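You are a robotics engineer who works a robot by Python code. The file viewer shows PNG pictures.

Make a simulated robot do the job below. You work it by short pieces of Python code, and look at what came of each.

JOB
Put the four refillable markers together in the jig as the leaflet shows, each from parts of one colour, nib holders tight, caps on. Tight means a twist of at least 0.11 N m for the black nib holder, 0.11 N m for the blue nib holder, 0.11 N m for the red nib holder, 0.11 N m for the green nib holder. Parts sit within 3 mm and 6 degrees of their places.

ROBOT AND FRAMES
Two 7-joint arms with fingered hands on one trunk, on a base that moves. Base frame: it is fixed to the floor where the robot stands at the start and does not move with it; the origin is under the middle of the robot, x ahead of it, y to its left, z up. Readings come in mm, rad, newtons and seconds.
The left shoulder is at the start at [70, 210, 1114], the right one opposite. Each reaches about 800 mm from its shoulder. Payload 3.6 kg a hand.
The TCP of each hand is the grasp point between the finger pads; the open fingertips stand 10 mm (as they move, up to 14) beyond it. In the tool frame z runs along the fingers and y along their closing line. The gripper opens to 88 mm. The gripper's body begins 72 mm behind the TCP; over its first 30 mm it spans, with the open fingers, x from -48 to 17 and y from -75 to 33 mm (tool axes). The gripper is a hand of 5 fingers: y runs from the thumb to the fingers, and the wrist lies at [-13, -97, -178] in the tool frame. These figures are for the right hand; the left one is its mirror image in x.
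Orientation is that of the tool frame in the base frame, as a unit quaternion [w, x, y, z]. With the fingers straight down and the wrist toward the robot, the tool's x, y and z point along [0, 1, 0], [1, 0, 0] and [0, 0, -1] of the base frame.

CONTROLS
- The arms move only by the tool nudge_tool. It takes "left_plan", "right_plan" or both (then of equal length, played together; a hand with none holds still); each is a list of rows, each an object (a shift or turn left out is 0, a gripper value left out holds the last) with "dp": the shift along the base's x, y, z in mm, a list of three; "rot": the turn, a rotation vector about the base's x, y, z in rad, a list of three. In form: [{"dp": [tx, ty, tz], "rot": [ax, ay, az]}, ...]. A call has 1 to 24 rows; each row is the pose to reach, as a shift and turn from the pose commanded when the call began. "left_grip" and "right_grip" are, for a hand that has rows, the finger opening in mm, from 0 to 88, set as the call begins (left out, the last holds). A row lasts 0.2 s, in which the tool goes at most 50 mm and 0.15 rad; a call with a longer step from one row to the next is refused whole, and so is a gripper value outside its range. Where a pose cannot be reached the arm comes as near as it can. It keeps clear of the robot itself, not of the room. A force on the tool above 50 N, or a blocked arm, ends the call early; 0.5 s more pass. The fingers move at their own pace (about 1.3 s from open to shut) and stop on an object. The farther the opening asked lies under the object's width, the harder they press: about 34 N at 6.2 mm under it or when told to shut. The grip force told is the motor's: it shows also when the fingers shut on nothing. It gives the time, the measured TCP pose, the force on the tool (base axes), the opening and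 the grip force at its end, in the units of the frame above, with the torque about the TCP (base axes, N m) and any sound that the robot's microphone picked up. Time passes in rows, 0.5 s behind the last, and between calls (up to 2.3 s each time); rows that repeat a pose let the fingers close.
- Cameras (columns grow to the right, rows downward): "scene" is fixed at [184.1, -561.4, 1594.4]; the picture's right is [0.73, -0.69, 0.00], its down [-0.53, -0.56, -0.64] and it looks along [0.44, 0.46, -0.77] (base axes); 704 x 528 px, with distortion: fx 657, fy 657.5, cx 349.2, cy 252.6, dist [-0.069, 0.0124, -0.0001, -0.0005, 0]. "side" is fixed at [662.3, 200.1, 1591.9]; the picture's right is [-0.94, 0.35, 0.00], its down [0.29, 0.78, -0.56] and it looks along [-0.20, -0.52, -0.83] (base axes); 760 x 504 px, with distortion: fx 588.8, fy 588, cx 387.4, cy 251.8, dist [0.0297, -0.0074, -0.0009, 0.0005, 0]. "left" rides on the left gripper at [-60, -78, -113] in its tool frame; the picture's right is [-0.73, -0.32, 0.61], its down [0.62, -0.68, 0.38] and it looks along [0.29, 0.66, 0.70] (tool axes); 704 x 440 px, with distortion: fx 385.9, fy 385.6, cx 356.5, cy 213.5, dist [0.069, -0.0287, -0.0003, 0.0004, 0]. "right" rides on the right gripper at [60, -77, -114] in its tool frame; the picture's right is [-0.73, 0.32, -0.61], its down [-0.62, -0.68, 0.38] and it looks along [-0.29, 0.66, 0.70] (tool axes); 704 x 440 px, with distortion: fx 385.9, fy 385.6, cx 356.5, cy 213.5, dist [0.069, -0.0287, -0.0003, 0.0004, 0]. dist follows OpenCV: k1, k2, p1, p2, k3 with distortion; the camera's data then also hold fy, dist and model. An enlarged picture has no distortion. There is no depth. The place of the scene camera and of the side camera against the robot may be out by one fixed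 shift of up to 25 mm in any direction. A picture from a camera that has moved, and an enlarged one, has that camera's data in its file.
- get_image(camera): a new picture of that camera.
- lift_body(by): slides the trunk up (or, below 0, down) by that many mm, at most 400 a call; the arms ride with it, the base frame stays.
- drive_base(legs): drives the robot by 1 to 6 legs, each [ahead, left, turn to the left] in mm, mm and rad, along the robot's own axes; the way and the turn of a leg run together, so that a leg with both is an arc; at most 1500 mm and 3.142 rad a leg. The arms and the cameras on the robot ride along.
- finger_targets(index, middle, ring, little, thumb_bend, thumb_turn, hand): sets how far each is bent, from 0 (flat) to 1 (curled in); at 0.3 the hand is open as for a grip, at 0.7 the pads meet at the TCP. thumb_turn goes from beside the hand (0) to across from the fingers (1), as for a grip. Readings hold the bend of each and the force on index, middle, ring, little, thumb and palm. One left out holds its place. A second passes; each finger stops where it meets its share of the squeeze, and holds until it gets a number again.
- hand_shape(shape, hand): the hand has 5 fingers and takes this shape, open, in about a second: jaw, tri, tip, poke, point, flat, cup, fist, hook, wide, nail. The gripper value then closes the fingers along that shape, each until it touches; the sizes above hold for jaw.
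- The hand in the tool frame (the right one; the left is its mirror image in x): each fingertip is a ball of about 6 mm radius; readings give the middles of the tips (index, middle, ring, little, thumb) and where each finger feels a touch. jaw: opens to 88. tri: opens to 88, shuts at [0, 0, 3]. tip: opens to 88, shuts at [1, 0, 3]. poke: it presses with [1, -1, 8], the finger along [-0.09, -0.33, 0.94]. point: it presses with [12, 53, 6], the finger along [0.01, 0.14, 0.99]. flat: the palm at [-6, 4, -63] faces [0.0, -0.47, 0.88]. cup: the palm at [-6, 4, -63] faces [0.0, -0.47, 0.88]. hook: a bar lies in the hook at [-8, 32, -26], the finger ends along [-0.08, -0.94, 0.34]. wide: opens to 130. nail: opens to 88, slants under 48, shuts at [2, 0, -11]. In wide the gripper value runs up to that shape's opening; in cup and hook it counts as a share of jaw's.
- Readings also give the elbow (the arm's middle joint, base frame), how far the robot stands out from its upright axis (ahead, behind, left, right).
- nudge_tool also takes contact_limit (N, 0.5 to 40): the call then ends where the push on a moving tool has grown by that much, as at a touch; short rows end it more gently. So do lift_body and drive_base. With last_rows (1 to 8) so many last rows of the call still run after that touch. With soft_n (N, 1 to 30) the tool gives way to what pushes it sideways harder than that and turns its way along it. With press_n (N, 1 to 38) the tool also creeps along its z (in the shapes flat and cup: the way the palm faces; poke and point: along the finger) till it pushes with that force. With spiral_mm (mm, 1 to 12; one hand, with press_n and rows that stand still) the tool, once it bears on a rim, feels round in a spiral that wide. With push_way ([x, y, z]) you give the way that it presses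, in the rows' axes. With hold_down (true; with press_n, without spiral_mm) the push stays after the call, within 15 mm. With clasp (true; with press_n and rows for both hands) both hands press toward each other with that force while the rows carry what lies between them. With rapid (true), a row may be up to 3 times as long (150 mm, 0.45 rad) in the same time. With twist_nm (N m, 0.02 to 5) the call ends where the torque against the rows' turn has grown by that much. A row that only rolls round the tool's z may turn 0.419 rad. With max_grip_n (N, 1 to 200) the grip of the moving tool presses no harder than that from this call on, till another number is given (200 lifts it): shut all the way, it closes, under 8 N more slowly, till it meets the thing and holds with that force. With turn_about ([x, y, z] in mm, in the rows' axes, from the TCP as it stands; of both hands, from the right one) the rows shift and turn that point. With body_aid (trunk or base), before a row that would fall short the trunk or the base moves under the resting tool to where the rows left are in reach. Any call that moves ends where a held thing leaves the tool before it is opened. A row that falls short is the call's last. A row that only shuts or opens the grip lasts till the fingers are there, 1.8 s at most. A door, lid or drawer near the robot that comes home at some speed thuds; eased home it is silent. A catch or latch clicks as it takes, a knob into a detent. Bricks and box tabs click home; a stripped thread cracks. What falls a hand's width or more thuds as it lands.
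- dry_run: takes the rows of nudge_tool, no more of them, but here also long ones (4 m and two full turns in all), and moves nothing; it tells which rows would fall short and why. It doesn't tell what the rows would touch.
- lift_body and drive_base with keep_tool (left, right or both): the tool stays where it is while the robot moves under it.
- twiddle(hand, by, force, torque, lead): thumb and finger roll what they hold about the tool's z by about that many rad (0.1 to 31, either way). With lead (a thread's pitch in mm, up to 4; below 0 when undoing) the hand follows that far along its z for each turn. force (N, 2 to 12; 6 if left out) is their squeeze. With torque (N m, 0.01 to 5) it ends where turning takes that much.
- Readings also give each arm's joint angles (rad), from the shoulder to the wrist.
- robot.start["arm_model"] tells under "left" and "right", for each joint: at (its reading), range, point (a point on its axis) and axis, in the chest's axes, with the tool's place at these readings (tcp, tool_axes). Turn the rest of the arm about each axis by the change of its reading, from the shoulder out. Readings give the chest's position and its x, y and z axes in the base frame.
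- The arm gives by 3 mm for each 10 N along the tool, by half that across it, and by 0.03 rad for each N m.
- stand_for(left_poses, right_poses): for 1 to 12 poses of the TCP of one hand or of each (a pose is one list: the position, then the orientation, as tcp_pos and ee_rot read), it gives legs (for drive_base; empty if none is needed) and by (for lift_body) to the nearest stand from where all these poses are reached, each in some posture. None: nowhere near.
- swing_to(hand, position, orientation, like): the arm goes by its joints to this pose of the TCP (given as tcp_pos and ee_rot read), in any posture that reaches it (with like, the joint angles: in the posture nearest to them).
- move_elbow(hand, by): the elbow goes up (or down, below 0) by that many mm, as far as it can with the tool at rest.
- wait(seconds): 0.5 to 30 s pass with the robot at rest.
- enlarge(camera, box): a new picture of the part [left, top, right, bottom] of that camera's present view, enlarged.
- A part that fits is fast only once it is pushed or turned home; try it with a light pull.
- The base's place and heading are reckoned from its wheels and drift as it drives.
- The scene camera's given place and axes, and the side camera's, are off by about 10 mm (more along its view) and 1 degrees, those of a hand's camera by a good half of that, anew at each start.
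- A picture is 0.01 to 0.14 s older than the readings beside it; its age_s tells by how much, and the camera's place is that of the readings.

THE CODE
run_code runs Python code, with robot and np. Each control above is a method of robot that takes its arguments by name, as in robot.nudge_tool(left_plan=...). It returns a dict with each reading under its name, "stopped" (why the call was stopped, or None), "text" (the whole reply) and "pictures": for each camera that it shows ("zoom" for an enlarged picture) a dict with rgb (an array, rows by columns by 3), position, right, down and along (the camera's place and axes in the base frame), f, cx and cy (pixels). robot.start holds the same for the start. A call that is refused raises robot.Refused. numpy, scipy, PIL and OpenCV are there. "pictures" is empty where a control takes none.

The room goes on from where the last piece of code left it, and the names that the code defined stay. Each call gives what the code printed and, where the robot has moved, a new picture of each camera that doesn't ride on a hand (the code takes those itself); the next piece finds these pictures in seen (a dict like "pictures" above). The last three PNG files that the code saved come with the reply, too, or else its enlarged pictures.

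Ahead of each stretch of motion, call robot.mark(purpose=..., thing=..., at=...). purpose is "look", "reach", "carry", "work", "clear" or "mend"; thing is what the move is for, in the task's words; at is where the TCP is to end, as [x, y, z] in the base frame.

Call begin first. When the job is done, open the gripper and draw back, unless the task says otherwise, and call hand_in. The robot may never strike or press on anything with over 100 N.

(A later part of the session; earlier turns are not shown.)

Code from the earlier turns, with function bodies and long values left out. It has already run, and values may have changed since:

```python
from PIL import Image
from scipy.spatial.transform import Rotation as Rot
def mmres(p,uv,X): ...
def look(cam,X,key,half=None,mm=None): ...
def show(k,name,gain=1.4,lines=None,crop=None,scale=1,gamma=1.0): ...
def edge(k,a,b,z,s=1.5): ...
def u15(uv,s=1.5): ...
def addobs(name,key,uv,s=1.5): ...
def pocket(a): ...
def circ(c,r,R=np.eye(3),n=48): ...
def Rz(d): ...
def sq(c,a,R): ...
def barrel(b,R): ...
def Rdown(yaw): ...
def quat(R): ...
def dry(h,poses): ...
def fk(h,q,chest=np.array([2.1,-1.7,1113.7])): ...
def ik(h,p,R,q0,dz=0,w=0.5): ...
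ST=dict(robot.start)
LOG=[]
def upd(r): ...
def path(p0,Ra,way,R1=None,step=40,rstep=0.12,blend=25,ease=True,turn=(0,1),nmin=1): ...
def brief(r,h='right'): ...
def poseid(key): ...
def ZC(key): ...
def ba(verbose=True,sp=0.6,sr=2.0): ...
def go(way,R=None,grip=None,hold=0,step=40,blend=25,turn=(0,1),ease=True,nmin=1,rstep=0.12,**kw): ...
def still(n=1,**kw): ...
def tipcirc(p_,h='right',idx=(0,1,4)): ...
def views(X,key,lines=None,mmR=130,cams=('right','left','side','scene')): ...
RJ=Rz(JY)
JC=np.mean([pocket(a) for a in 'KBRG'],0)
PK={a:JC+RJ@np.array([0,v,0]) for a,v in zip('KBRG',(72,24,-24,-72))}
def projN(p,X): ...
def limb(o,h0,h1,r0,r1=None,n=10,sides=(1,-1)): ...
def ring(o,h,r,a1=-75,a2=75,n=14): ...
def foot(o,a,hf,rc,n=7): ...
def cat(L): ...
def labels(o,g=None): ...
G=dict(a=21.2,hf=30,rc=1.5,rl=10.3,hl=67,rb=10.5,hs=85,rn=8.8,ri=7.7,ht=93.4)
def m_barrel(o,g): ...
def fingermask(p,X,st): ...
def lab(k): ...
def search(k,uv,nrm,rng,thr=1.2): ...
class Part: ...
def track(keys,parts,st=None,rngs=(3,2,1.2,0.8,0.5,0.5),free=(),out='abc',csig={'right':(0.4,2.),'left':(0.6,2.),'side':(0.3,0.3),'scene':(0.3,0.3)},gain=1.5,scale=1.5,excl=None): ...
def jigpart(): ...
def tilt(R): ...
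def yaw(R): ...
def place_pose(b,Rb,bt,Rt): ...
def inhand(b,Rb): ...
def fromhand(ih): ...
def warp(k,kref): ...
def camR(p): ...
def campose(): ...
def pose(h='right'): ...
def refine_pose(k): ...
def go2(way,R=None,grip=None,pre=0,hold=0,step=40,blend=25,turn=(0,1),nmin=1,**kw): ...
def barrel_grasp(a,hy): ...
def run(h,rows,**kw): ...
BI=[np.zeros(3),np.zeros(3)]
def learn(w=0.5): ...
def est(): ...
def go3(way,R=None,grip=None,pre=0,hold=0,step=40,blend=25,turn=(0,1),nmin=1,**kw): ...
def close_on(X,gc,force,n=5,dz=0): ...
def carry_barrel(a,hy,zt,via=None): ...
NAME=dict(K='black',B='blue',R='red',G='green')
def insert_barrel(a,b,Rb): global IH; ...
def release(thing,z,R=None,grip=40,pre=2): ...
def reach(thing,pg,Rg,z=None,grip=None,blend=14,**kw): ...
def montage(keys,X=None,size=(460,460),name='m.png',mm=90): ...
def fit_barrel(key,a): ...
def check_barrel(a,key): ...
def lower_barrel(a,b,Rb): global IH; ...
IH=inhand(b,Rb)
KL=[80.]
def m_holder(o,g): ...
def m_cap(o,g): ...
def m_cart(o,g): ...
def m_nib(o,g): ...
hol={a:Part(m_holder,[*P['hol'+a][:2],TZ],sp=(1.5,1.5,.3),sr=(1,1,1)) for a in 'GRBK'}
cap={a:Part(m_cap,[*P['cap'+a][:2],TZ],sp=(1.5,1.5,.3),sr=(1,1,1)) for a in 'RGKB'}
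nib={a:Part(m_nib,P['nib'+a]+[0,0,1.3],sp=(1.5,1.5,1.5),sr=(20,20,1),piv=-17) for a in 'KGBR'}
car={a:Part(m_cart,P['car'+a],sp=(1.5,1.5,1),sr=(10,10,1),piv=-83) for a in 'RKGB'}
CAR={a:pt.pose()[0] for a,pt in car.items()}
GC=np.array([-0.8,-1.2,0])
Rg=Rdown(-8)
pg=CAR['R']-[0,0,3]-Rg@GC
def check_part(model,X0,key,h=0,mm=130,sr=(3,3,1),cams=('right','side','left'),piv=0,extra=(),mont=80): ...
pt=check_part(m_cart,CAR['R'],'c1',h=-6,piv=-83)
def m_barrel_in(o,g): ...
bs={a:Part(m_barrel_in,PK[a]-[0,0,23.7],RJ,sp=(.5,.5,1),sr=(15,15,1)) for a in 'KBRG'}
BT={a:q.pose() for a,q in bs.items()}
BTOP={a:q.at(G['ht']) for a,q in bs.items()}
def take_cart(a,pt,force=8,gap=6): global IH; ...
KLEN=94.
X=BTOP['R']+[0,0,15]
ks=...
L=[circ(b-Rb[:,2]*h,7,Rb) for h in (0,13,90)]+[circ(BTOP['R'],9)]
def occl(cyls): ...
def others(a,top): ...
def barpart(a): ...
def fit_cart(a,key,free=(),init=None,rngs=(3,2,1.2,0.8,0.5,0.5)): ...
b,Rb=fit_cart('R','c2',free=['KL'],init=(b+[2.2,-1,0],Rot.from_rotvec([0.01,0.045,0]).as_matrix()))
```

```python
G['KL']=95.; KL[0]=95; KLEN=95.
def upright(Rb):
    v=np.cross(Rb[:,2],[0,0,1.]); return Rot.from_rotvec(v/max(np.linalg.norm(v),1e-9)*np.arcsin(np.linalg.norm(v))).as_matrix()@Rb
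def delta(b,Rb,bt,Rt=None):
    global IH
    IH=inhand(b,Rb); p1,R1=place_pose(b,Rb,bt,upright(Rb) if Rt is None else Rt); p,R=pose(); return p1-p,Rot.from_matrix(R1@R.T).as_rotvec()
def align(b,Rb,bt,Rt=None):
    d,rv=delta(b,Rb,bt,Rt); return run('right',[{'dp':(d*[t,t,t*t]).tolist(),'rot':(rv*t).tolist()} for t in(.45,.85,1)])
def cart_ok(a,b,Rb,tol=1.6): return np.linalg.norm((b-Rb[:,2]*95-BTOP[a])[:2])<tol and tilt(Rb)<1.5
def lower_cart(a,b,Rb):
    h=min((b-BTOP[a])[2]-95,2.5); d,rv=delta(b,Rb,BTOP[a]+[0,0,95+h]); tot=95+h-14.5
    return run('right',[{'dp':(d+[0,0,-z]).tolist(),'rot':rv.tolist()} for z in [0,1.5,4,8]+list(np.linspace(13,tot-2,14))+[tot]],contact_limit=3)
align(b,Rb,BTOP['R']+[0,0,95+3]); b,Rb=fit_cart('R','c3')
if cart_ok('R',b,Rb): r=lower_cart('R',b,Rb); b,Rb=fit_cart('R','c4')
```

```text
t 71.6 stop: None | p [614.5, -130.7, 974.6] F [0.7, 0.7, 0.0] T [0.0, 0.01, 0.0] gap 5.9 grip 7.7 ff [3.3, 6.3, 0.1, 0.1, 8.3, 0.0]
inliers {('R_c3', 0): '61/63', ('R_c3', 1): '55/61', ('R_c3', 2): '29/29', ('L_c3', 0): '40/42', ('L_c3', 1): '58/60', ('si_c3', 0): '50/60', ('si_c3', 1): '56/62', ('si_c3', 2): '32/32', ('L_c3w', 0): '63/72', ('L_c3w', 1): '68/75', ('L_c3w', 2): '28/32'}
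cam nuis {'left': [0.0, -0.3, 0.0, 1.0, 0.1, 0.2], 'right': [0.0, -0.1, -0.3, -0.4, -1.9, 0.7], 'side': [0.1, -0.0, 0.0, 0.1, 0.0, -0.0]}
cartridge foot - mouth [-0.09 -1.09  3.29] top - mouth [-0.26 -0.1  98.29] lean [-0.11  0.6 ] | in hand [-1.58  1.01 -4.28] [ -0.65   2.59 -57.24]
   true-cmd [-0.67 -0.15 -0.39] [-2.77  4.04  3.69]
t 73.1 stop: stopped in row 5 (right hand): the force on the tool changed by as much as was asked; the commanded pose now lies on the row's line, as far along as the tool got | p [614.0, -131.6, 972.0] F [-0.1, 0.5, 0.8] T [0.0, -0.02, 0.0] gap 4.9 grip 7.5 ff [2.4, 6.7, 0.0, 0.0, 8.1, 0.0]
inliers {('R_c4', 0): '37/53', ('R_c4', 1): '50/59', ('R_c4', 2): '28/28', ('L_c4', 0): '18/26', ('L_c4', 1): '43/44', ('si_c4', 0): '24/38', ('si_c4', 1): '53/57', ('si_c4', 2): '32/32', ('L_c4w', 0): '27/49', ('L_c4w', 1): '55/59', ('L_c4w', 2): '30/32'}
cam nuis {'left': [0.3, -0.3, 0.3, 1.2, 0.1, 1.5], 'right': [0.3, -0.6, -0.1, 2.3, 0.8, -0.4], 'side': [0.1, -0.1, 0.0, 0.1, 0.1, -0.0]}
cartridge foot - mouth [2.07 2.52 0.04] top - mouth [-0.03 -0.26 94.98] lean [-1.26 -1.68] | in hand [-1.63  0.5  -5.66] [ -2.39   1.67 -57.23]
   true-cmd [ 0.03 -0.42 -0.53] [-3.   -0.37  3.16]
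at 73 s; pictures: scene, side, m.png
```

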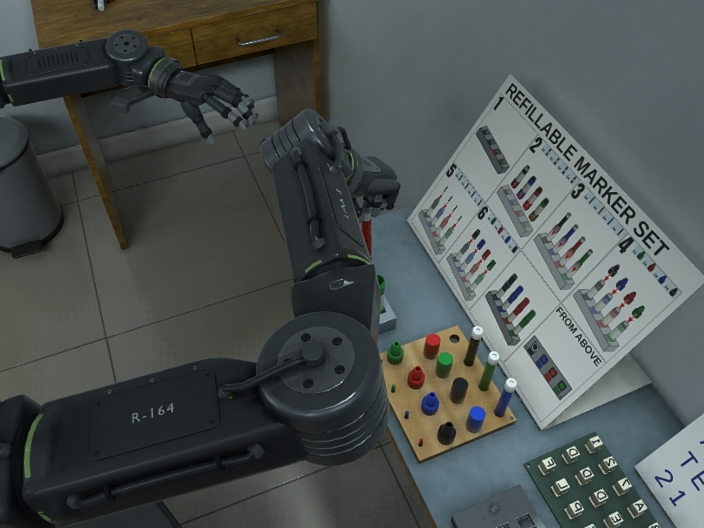

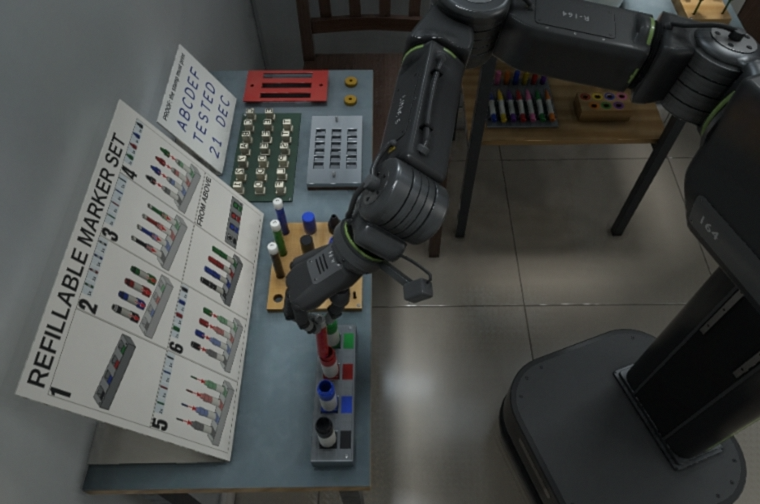

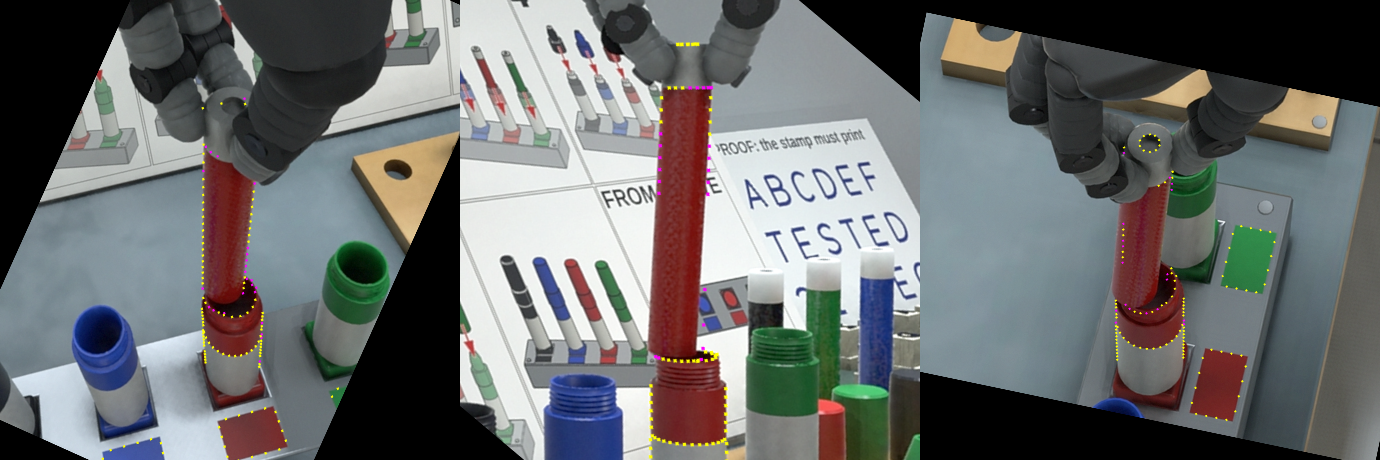

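```python
for l in LOG[-3:]: print(l['right_fingertips'][:2],l['right_fingertips'][4],l.get('right_touch'),l['right_finger forces'])
def lean(v): return Rot.from_rotvec(np.radians([-v[1],v[0],0])).as_matrix()
b,Rb=fit_cart('R','c4',init=(b,lean([-3.5,-2.])))
Image.fromarray(track.ims['R_c4']).save('a.png'); Image.fromarray(track.ims['L_c4']).save('b.png')
```

```text
[[6.5, 8.3, 2.8], [-6.5, 10.1, 3.7]] [-0.4, -9.4, 1.6] [[3.5, 5.4, 2.6], [-4.6, 7.1, 4.1], None, None, [0.4, -6.1, 3.3]] [3.9, 6.5, 0.0, 0.0, 8.3, 0.1]
[[6.5, 8.3, 2.8], [-8.2, 10.0, 3.3]] [-0.4, -9.4, 1.6] [[3.5, 4.6, 3.6], [-6.2, 6.5, 2.6], None, None, [-1.0, -5.9, 3.4]] [3.3, 6.3, 0.1, 0.1, 8.3, 0.0]
[[7.2, 7.0, 3.2], [-8.2, 9.8, 2.6]] [-1.5, -11.4, 3.4] [[4.5, 3.7, 2.9], [-5.3, 5.9, 3.2], None, None, [-1.6, -6.5, 2.8]] [2.4, 6.7, 0.0, 0.0, 8.1, 0.0]
inliers {('R_c4', 0): '49/57', ('R_c4', 1): '53/63', ('R_c4', 2): '27/27', ('L_c4', 0): '41/43', ('L_c4', 1): '47/48', ('si_c4', 0): '59/62', ('si_c4', 1): '56/61', ('si_c4', 2): '32/32', ('L_c4w', 0): '65/71', ('L_c4w', 1): '57/63', ('L_c4w', 2): '28/32'}
cam nuis {'left': [0.3, -0.3, 0.5, 0.8, 0.4, 0.4], 'right': [0.4, -0.5, -0.0, 2.3, 0.6, -0.1], 'side': [0.1, -0.0, 0.0, 0.1, 0.1, -0.0]}
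cartridge foot - mouth [4.85 0.22 0.04] top - mouth [-0.26 -0.18 94.9 ] lean [-3.08 -0.24] | in hand [-1.48  0.29 -5.58] [ -1.03  -0.22 -57.29]
   true-cmd [ 0.02 -0.5  -0.54] [-2.63 -0.37  3.03]
at 73 s; pictures: m.png, a.png, b.png
```

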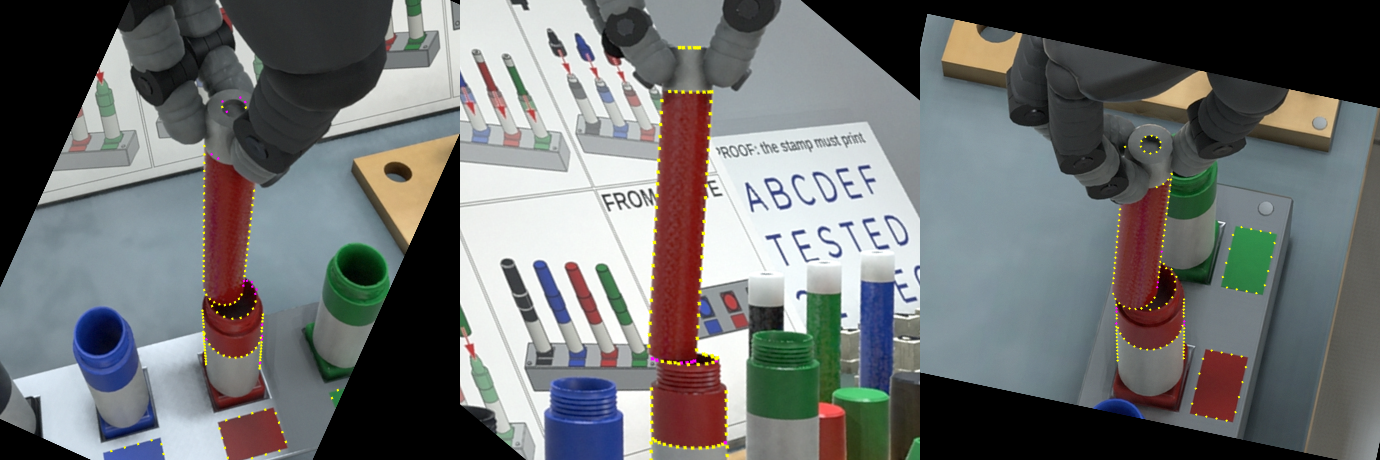

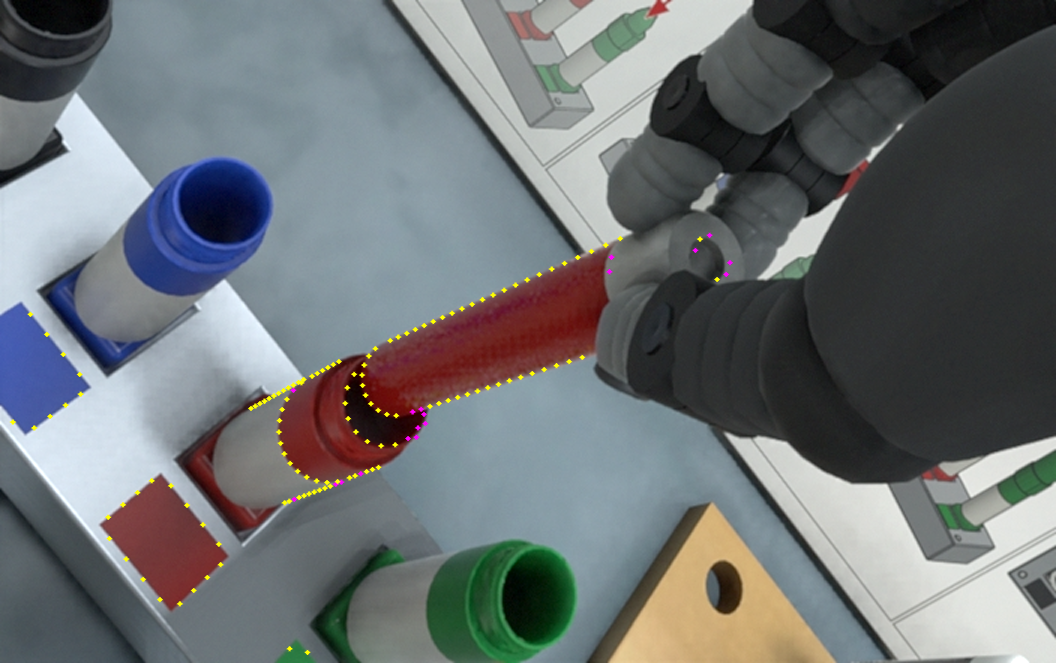

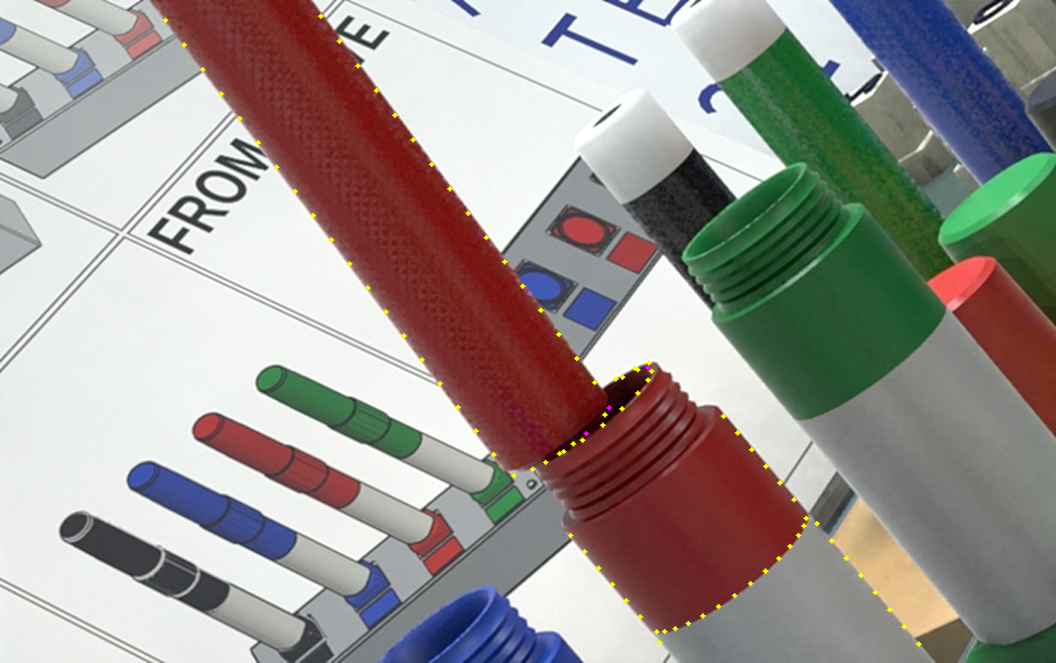

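```python
robot.mark(purpose='mend',thing='red cartridge',at=[614.,-132.,973.])
d,rv=delta(b,Rb,BTOP['R']+[0,0,95+1.5]); print(d,rv)
r=run('right',[{'dp':(d*[t,t,1]).tolist(),'rot':(rv*t).tolist()} for t in(.2,.7,1)]); print(r['right_fingertips'])
b,Rb=fit_cart('R','c5')
```

```text
[-0.04  0.16  1.6 ] [-0.    0.05  0.  ]
t 74.1 stop: None | p [613.7, -132.2, 972.8] F [0.2, -0.4, -0.4] T [0.01, 0.0, -0.02] gap 4.8 grip 8.1 ff [2.8, 7.0, 0.1, 0.0, 8.0, 0.0]
[[7.5, 7.3, 3.1], [-7.0, 9.2, 3.2], [-20.9, -3.8, -55.3], [-31.2, -3.6, -58.9], [-1.5, -11.4, 3.4]]
inliers {('R_c5', 0): '61/64', ('R_c5', 1): '54/61', ('R_c5', 2): '33/33', ('L_c5', 0): '40/43', ('L_c5', 1): '49/50', ('si_c5', 0): '51/61', ('si_c5', 1): '55/61', ('si_c5', 2): '31/32', ('L_c5w', 0): '64/73', ('L_c5w', 1): '58/65', ('L_c5w', 2): '27/32'}
cam nuis {'left': [-0.2, -0.2, -0.1, 0.1, 0.4, -1.1], 'right': [0.7, 0.8, -0.2, -2.8, 2.3, -1.6], 'side': [0.0, 0.0, 0.0, 0.0, 0.0, -0.0]}
cartridge foot - mouth [ 1.13 -0.85  0.78] top - mouth [ 0.43  0.08 95.77] lean [-0.43  0.56] | in hand [-1.45  0.06 -4.33] [ -0.74  -0.59 -57.29]
   true-cmd [ 0.67 -0.35 -0.03] [-6.84 -1.64  0.92]
at 74 s; pictures: scene, side, m.png
```

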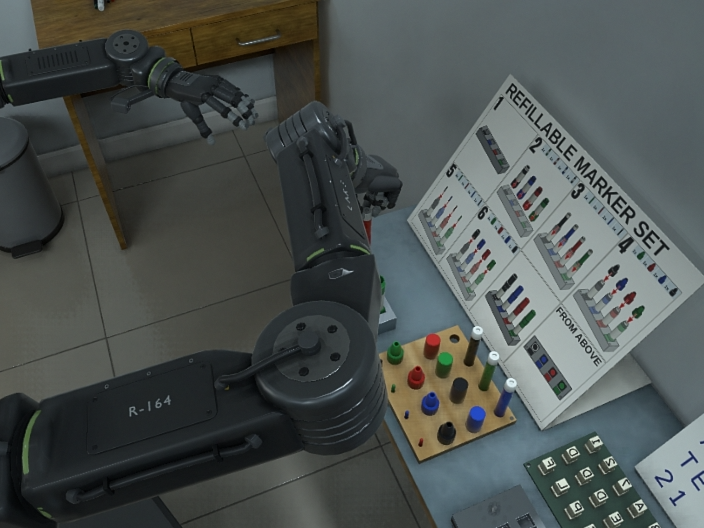

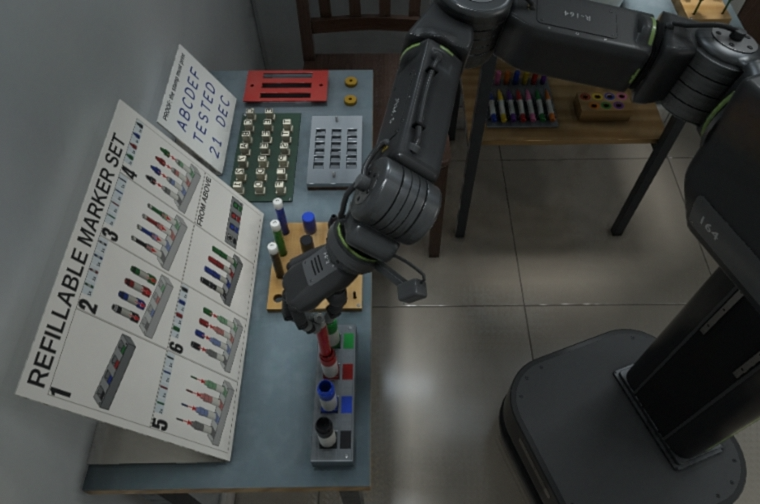

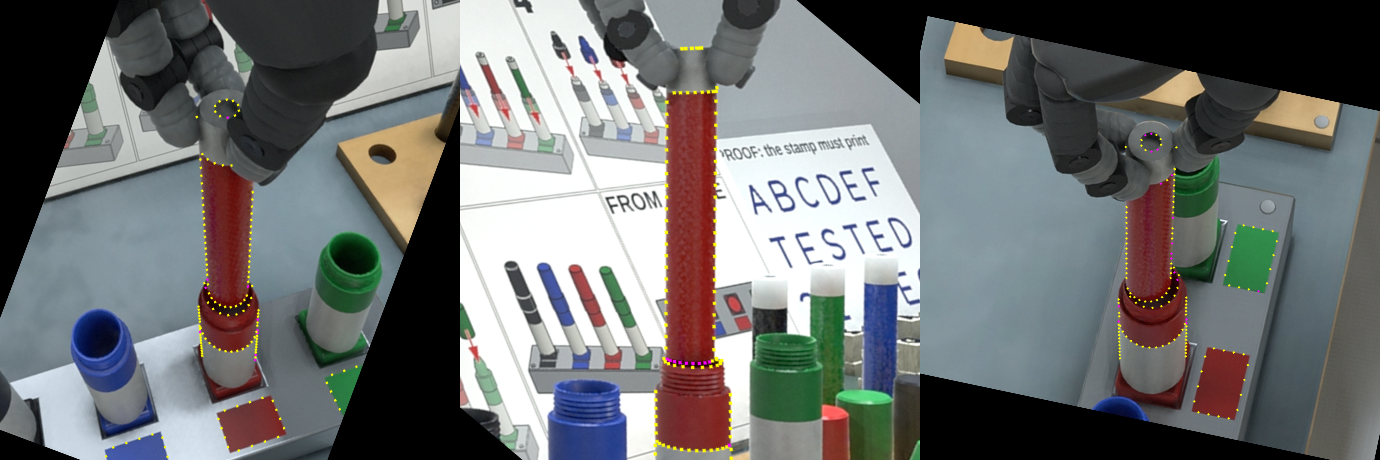

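```python
def lower_cart(a,b,Rb,lim=2.0):
    global IH
    IH=inhand(b,Rb); f=b-Rb[:,2]*95-BTOP[a]; h=f[2]; d0=np.array([-f[0],-f[1],0]); t=b-BTOP[a]; d1=np.array([-t[0],-t[1],0]); tot=95+h-14.0
    zs=[0,max(0,h-0.8),h+0.5,h+2.5,h+6]+list(np.linspace(h+11,tot-2,14))+[tot]
    return run('right',[{'dp':(d0+(d1-d0)*np.clip((z-h)/80,0,1)+[0,0,-z]).tolist()} for z in zs],contact_limit=lim)
robot.mark(purpose='carry',thing='red cartridge',at=[614.,-132.,891.])
r=lower_cart('R',b,Rb); print(r['right_fingertips']); b,Rb=fit_cart('R','c6')
```

```text
t 78.8 stop: None | p [613.5, -131.3, 890.3] F [-0.2, 0.4, 0.6] T [0.04, 0.0, 0.0] gap 5.5 grip 8.0 ff [3.3, 7.1, 0.0, 0.1, 8.1, 0.0]
[[7.2, 9.0, 3.3], [-7.0, 9.2, 3.2], [-20.9, -3.8, -55.3], [-31.2, -3.6, -58.9], [0.5, -11.8, 2.5]]
inliers {('R_c6', 0): '13/14', ('R_c6', 1): '41/45', ('R_c6', 2): '37/37', ('L_c6', 0): '19/19', ('L_c6', 1): '42/42', ('si_c6', 0): '16/16', ('si_c6', 1): '44/47', ('si_c6', 2): '21/21', ('L_c6w', 0): '18/19', ('L_c6w', 1): '50/57', ('L_c6w', 2): '40/48'}
cam nuis {'left': [0.1, -0.3, 0.3, 0.9, 0.3, 0.4], 'right': [0.2, -0.0, -0.6, -1.0, -0.8, -0.5], 'side': [0.1, -0.1, 0.0, 0.1, 0.0, -0.0]}
cartridge foot - mouth [ -0.23  -0.14 -81.45] top - mouth [-0.21 -0.13 13.55] lean [0.01 0.  ] | in hand [-0.45  0.06 -4.69] [ -1.02  -0.11 -57.29]
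   true-cmd [ 0.06 -1.21 -0.84] [-2.44 -2.12  3.78]
at 79 s; pictures: scene, side, m.png
```

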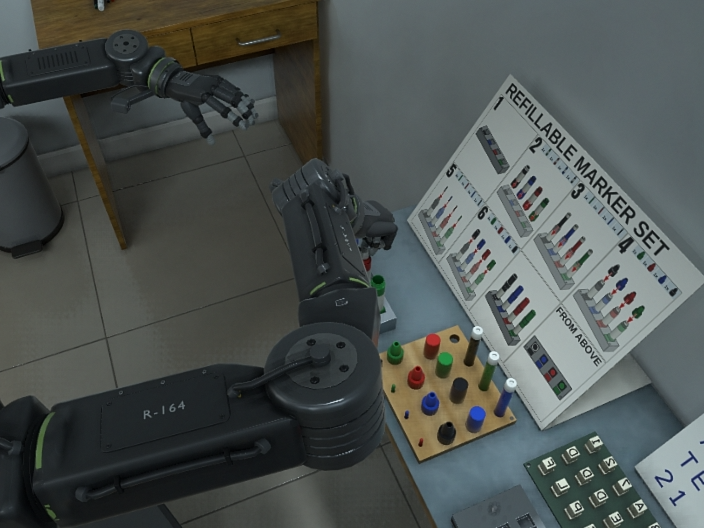

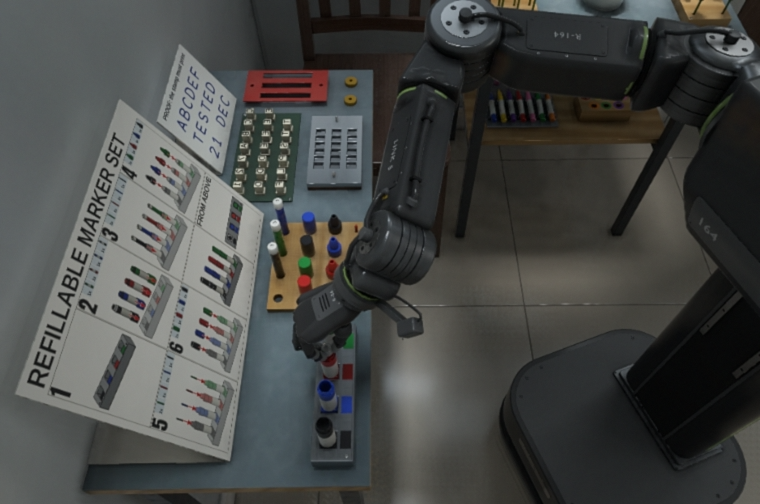

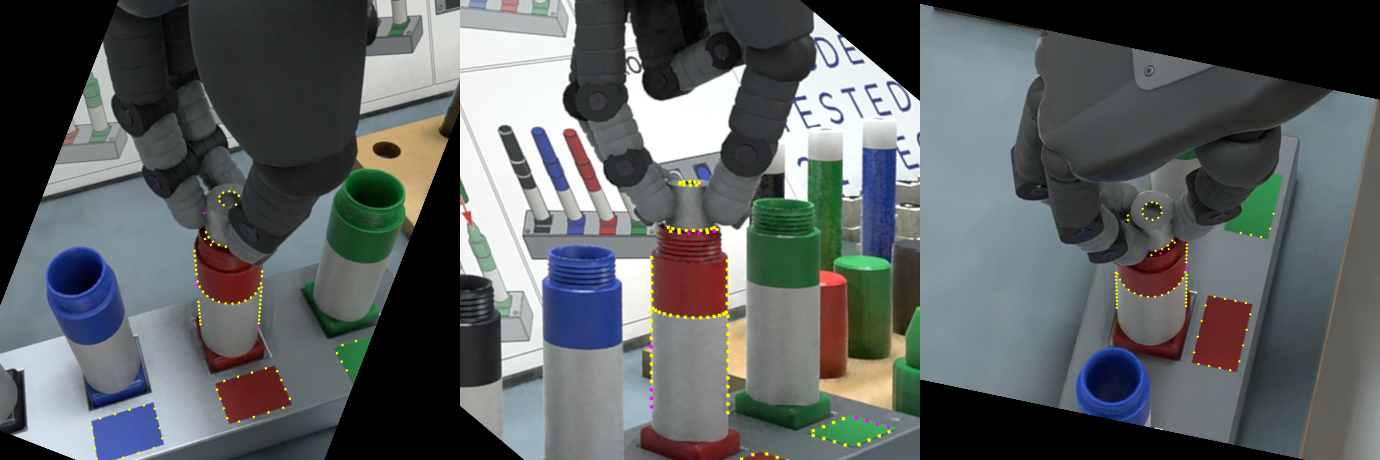

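```python
GC=np.array([-1.0,0.0,0])
def goto_cart(a,key):
    Rg=Rdown(-8); pg=CAR[a]-[0,0,3.5]-Rg@GC
    BI[0][:]=[0.3,-1.2,-1.2]
    reach(NAME[a]+' cartridge',pg,Rg,blend=12)
    KL[0]=80; kl=G.pop('KL'); 
    try: pt=check_part(m_cart,CAR[a],key,h=-6,piv=-83)
    finally: G['KL']=kl; KL[0]=95
    return pt
release('red cartridge',910,None,grip=34)
pt=goto_cart('K','c7')
k=look('left',JC+[0,0,60],'chk1',mm=170); show(k,'a.png',1.3)
```

```text
t 81.0 stop: None | p [614.0, -132.6, 909.4] F [-0.5, -0.6, -0.1] T [-0.02, -0.01, -0.01] gap 33.5 grip 0.1 ff [0.0, 0.0, 0.0, 0.0, 0.1, 0.0]
   rows 3 err [-0.5  -0.67 -0.73] rot err mrad [-1.59 -0.2  -0.31]
t 84.0 stop: None | p [638.8, -325.3, 874.5] F [0.4, 0.6, -0.1] T [-0.01, 0.02, 0.0] gap 33.7 grip 0.1 ff [0.0, 0.0, 0.1, 0.0, 0.0, 0.0]
   rows 9 err [0.99 0.22 0.31] rot err mrad [ 3.01  5.44 -2.65]
inliers {('R_c7', 0): '54/64', ('si_c7', 0): '57/69', ('L_c7', 0): '34/42'}
cam nuis {'left': [0.0, 0.0, 0.0, -0.2, 0.1, 0.2], 'right': [-0.2, 0.9, -0.4, -1.2, -0.3, -0.0], 'side': [-0.0, 0.0, -0.0, -0.0, -0.0, -0.0]}
part in hand [-0.98  0.31  2.54] wanted [-1.  0.  0.]
   true-cmd [ 0.16 -1.15 -1.11] [-0.84  5.51 -0.51]
at 84 s; pictures: scene, side, m.png, a.png
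```

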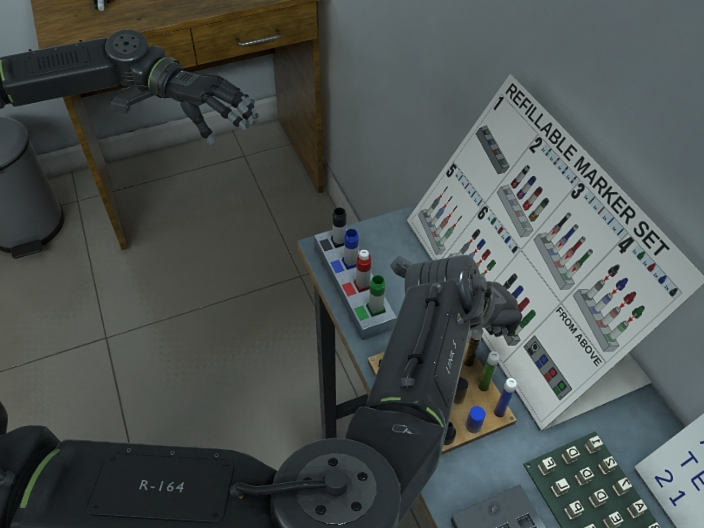

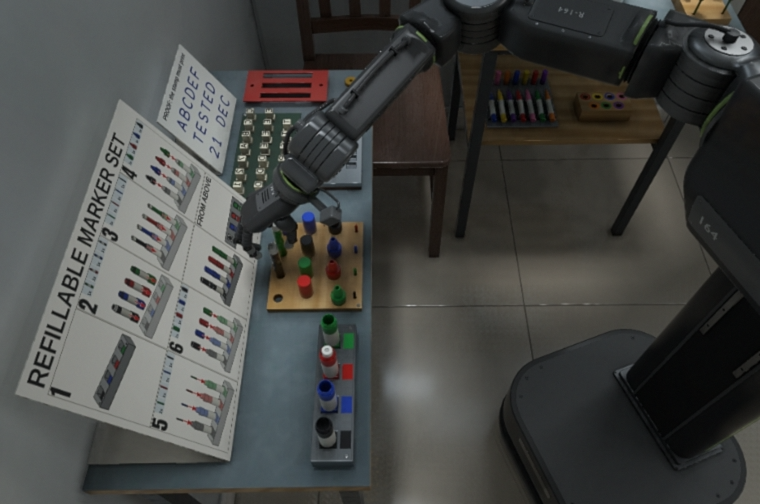

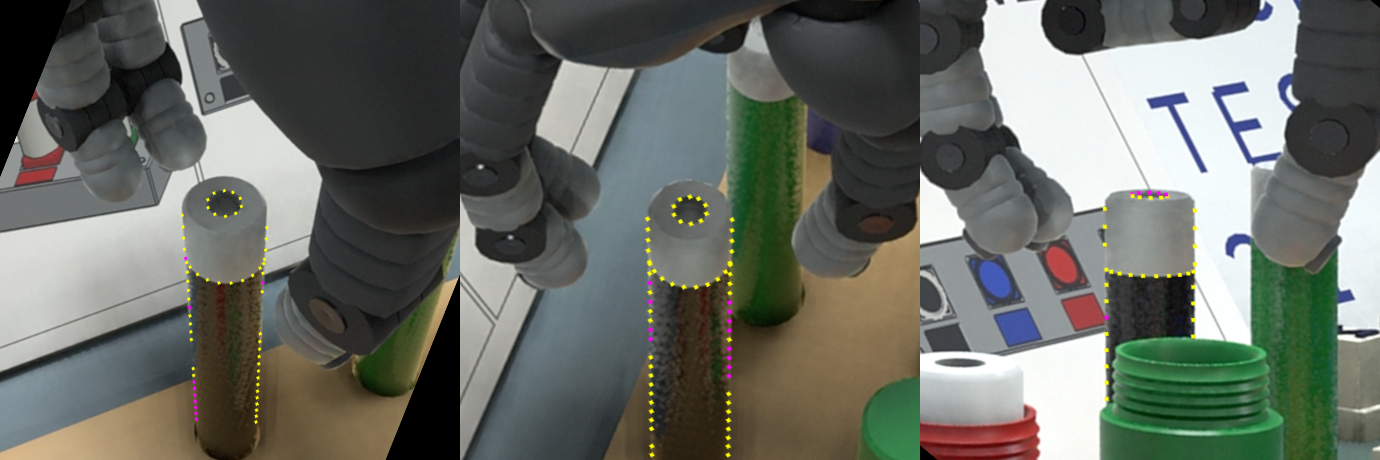

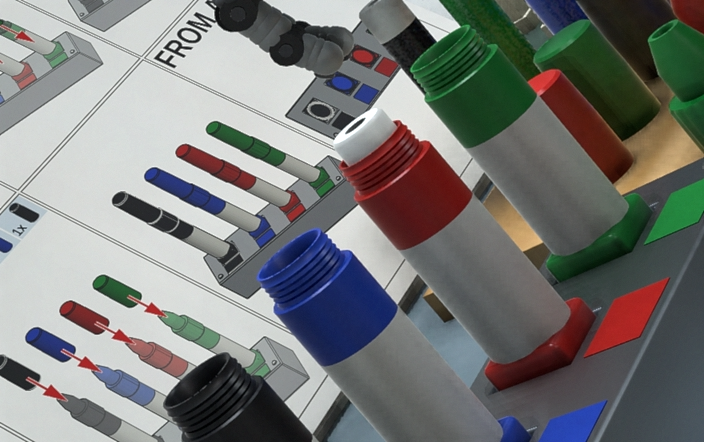

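```python
import io,contextlib,re
def quiet(f,*a,**k):
    s=io.StringIO()
    with contextlib.redirect_stdout(s): r=f(*a,**k)
    return r,s.getvalue()
def score(txt,j=0): 
    m=re.findall(r"', %d\): '(\d+)/(\d+)'"%j,txt); return sum(int(a) for a,_ in m),sum(int(b) for _,b in m)
TOPS={'R':101}
def fit_cart(a,key,multi=False):
    b,Rb=fromhand(IH); X=BTOP[a]+[0,0,12]; M=(b+BTOP[a])/2
    ks=[look('right',M,key,mm=170),look('left',X,key),look('side',M-[0,0,15],key),look('left',M-[0,0,15],key+'w',mm=260)]
    ex=occl([(0,7.4,-G['KL'],0),(1,10.6,0,85),(1,8.9,85,92.3)]+others(a,TOPS)); best=None
    for l in [(0,0),(2.5,0),(-2.5,0),(0,2.5),(0,-2.5),(2.5,2.5),(2.5,-2.5),(-2.5,2.5),(-2.5,-2.5),(5,0),(-5,0)]:
        held=Part(m_cart,b,lean(l)@Rb,sp=3,sr=(60,60,.1),piv=-6); bar=barpart(a)
        _,txt=quiet(track,ks,[held,bar,jigpart()],st=ST,out='',excl=ex); s=score(txt)
        if best is None or s[0]>best[0][0]: best=(s,held,bar,track.nu,track.ims)
        if s[0]>0.84*s[1]: break
    s,held,bar,track.nu,track.ims=best; refine_pose(ks[0]); montage([ks[0],ks[3],ks[2]],M-[0,0,8],mm=140,size=(400,400))
    b,Rb=held.pose(); p,R=pose(); tp=bar.at(G['ht']); print(s,'cartridge foot - mouth',held.at(-95)-tp,'top - mouth',b-tp,'lean',Rb[:2,2]*57.3,'| in hand',R.T@(b-p),R.T@Rb[:,2]*57.3); learn(); BTOP[a]=tp; fit_cart.ok=s[0]>0.8*s[1]; return b,Rb
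take_cart('K',pt,force=7,gap=5)
b,Rb=fit_cart('K','c8')
```

```text
centring [ 0.29 -0.02 -0.74]
t 86.5 stop: None | p [638.9, -325.2, 874.4] F [0.0, 0.2, -0.4] T [-0.02, 0.01, -0.02] gap 5.6 grip 4.8 ff [2.0, 4.7, 0.1, 0.0, 5.6, 0.1]
[[6.5, 6.2, 3.4], [-6.8, 7.0, 4.5], [-20.6, -4.4, -53.0], [-30.0, -6.2, -56.9], [0.7, -13.3, 3.0]]
t 90.7 stop: None | p [647.3, -40.9, 980.2] F [0.6, 0.9, 0.3] T [0.0, 0.0, 0.04] gap 4.9 grip 4.6 ff [1.7, 4.4, 0.1, 0.1, 5.7, 0.1]
   rows 15 err [0.23 0.01 2.03] rot err mrad [-0.91 -5.54 -0.32]
[[7.3, 4.7, 2.8], [-8.4, 7.6, 4.2], [-21.5, -4.1, -53.9], [-31.1, -5.0, -58.2], [0.7, -13.3, 3.0]]
(208, 229) cartridge foot - mouth [-0.88  0.12  7.47] top - mouth [ -3.03  -0.15 102.45] lean [-1.3  -0.16] | in hand [-1.04 -2.43 -3.85] [ -0.24  -1.08 -57.29]
   true-cmd [-0.36 -1.41  0.75] [-2.68 -1.69 -0.34]
at 91 s; pictures: scene, side, m.png
```

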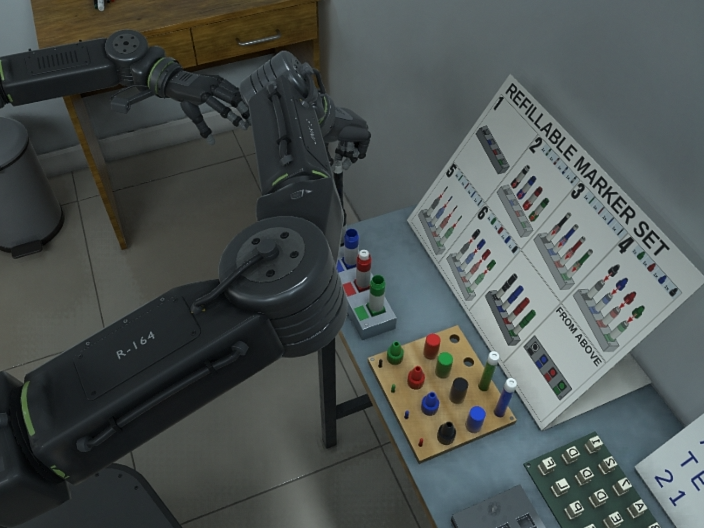

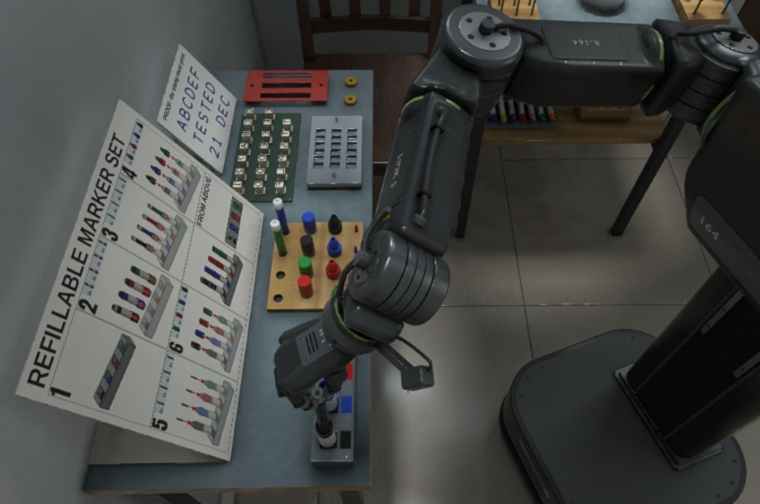

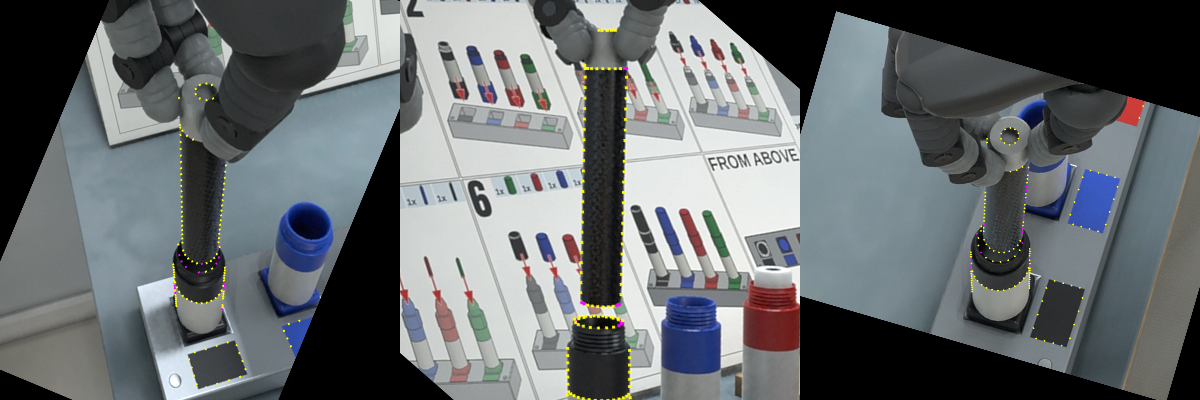

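```python
def finish_cart(a,b,Rb,key):
    align(b,Rb,BTOP[a]+[0,0,95+1.6]); b,Rb=fit_cart(a,key+'a')
    if fit_cart.ok and cart_ok(a,b,Rb,2.2):
        r=lower_cart(a,b,Rb); b,Rb=fit_cart(a,key+'b')
    return b,Rb
b,Rb=finish_cart('K',b,Rb,'c9')
```

```text
t 91.7 stop: None | p [650.0, -40.6, 973.1] F [0.9, -0.2, -0.6] T [0.02, 0.0, -0.01] gap 4.9 grip 4.5 ff [1.7, 4.4, 0.0, 0.0, 5.6, 0.0]
(196, 222) cartridge foot - mouth [0.06 0.44 1.54] top - mouth [ 0.01  0.42 96.54] lean [-0.03 -0.02] | in hand [-1.2  -2.17 -3.85] [ -0.28  -1.06 -57.29]
   true-cmd [-0.67 -0.84  0.66] [-3.2  -2.68 -0.66]
t 96.2 stop: None | p [650.5, -41.4, 891.8] F [0.2, 0.2, 0.0] T [0.01, -0.01, 0.02] gap 5.9 grip 4.7 ff [1.9, 4.9, 0.1, 0.0, 5.8, 0.0]
(64, 66) cartridge foot - mouth [  0.24   0.43 -80.64] top - mouth [ 0.66 -0.78 14.35] lean [ 0.25 -0.73] | in hand [-1.86 -1.94 -3.53] [ -1.09  -0.63 -57.29]
   true-cmd [-0.74 -0.76  1.32] [-5.39 -4.44 -0.24]
at 96 s; pictures: scene, side, m.png
```

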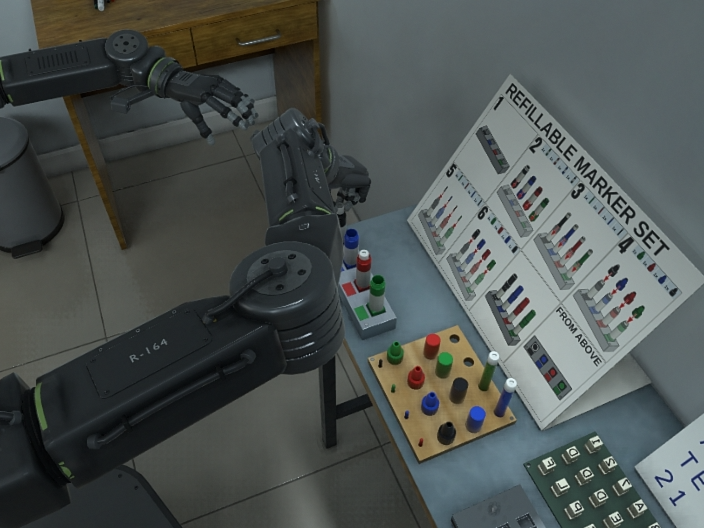

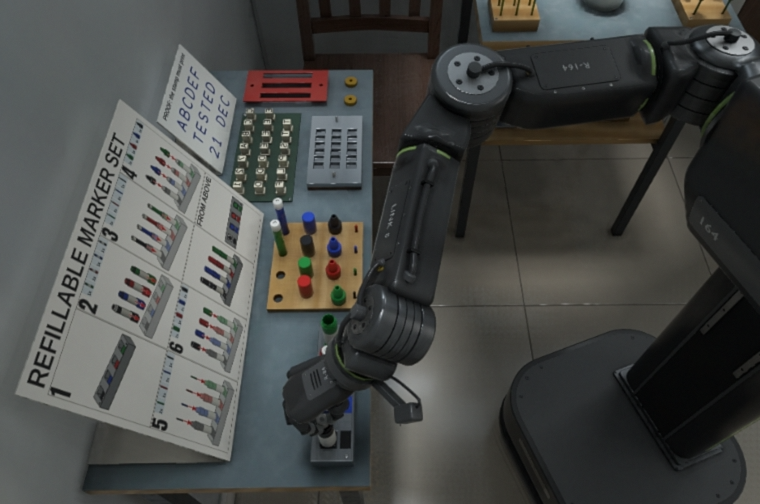

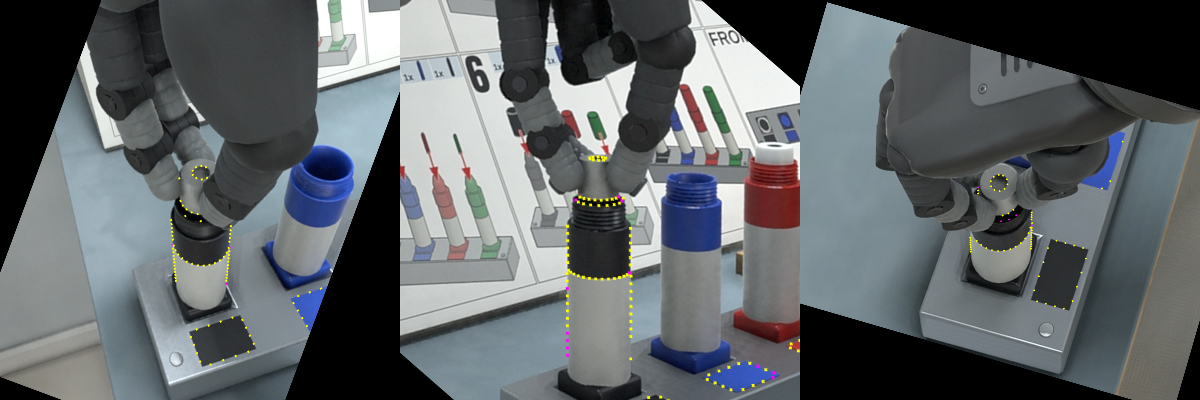

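```python
TOPS['K']=101; GC=np.array([-1.0,-0.8,0])
release('black cartridge',911,None,grip=34)
pt=goto_cart('G','c10')
p,R=pose(); assert np.linalg.norm((R.T@(pt.at(-6)-p)-GC)[:2])<3
take_cart('G',pt,force=7,gap=4)
b,Rb=fit_cart('G','c11')
```

```text
t 98.5 stop: None | p [650.1, -42.2, 911.5] F [0.5, 1.0, 0.5] T [-0.04, -0.01, -0.01] gap 33.6 grip 0.1 ff [0.0, 0.0, 0.0, 0.0, 0.0, 0.0]
   rows 3 err [ 0.48  0.05 -0.54] rot err mrad [-0.57 -0.56 -0.35]
t 102.1 stop: None | p [623.6, -367.0, 873.9] F [0.5, 0.3, -0.5] T [0.01, -0.02, -0.03] gap 33.6 grip 0.0 ff [0.0, 0.1, 0.1, 0.0, 0.0, 0.0]
   rows 12 err [-0.72  0.65  0.55] rot err mrad [0.36 9.68 0.68]
inliers {('R_c10', 0): '63/72', ('si_c10', 0): '55/72', ('L_c10', 0): '47/51'}
cam nuis {'left': [0.2, -0.0, -0.0, 0.1, 1.0, 0.4], 'right': [0.2, 0.5, 0.1, -0.3, 0.4, 0.1], 'side': [0.0, 0.1, 0.0, -0.0, 0.0, -0.0]}
part in hand [-0.85  0.39  2.84] wanted [-1.  -0.8  0. ]
   true-cmd [-0.76 -1.06 -0.76] [-4.27  7.22  0.02]
   centring [ 1.18 -0.02 -1.05]
t 104.1 stop: None | p [624.9, -366.4, 874.0] F [0.7, -0.1, 0.1] T [0.05, 0.04, 0.03] gap 6.7 grip 5.0 ff [2.1, 3.5, 0.2, 0.0, 3.9, 0.0]
[[7.4, 4.4, 2.3], [-7.8, 12.1, 3.1], [-21.4, -6.6, -50.8], [-29.7, -7.2, -55.6], [-0.7, -9.2, 2.9]]
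t 107.1 stop: None | p [599.9, -176.4, 978.8] F [-0.4, 0.4, 0.2] T [-0.01, 0.02, -0.02] gap 5.9 grip 7.5 ff [2.0, 5.3, 0.0, 0.0, 5.7, 0.1]
   rows 12 err [2.67 1.56 1.56] rot err mrad [-2.26  3.57 -2.21]
[[7.0, 4.5, 2.5], [-7.2, 10.4, 2.9], [-20.8, -4.0, -55.0], [-30.9, -4.0, -59.4], [-0.3, -8.5, 2.7]]
(203, 218) cartridge foot - mouth [ 0.36 -1.21  7.27] top - mouth [  3.44  -2.2  102.22] lean [ 1.86 -0.6 ] | in hand [-3.6   0.89 -4.98] [ -0.77   1.64 -57.27]
   true-cmd [ 1.93 -0.56  0.97] [-9.    6.49 -3.59]
at 107 s; pictures: scene, side, m.png
```

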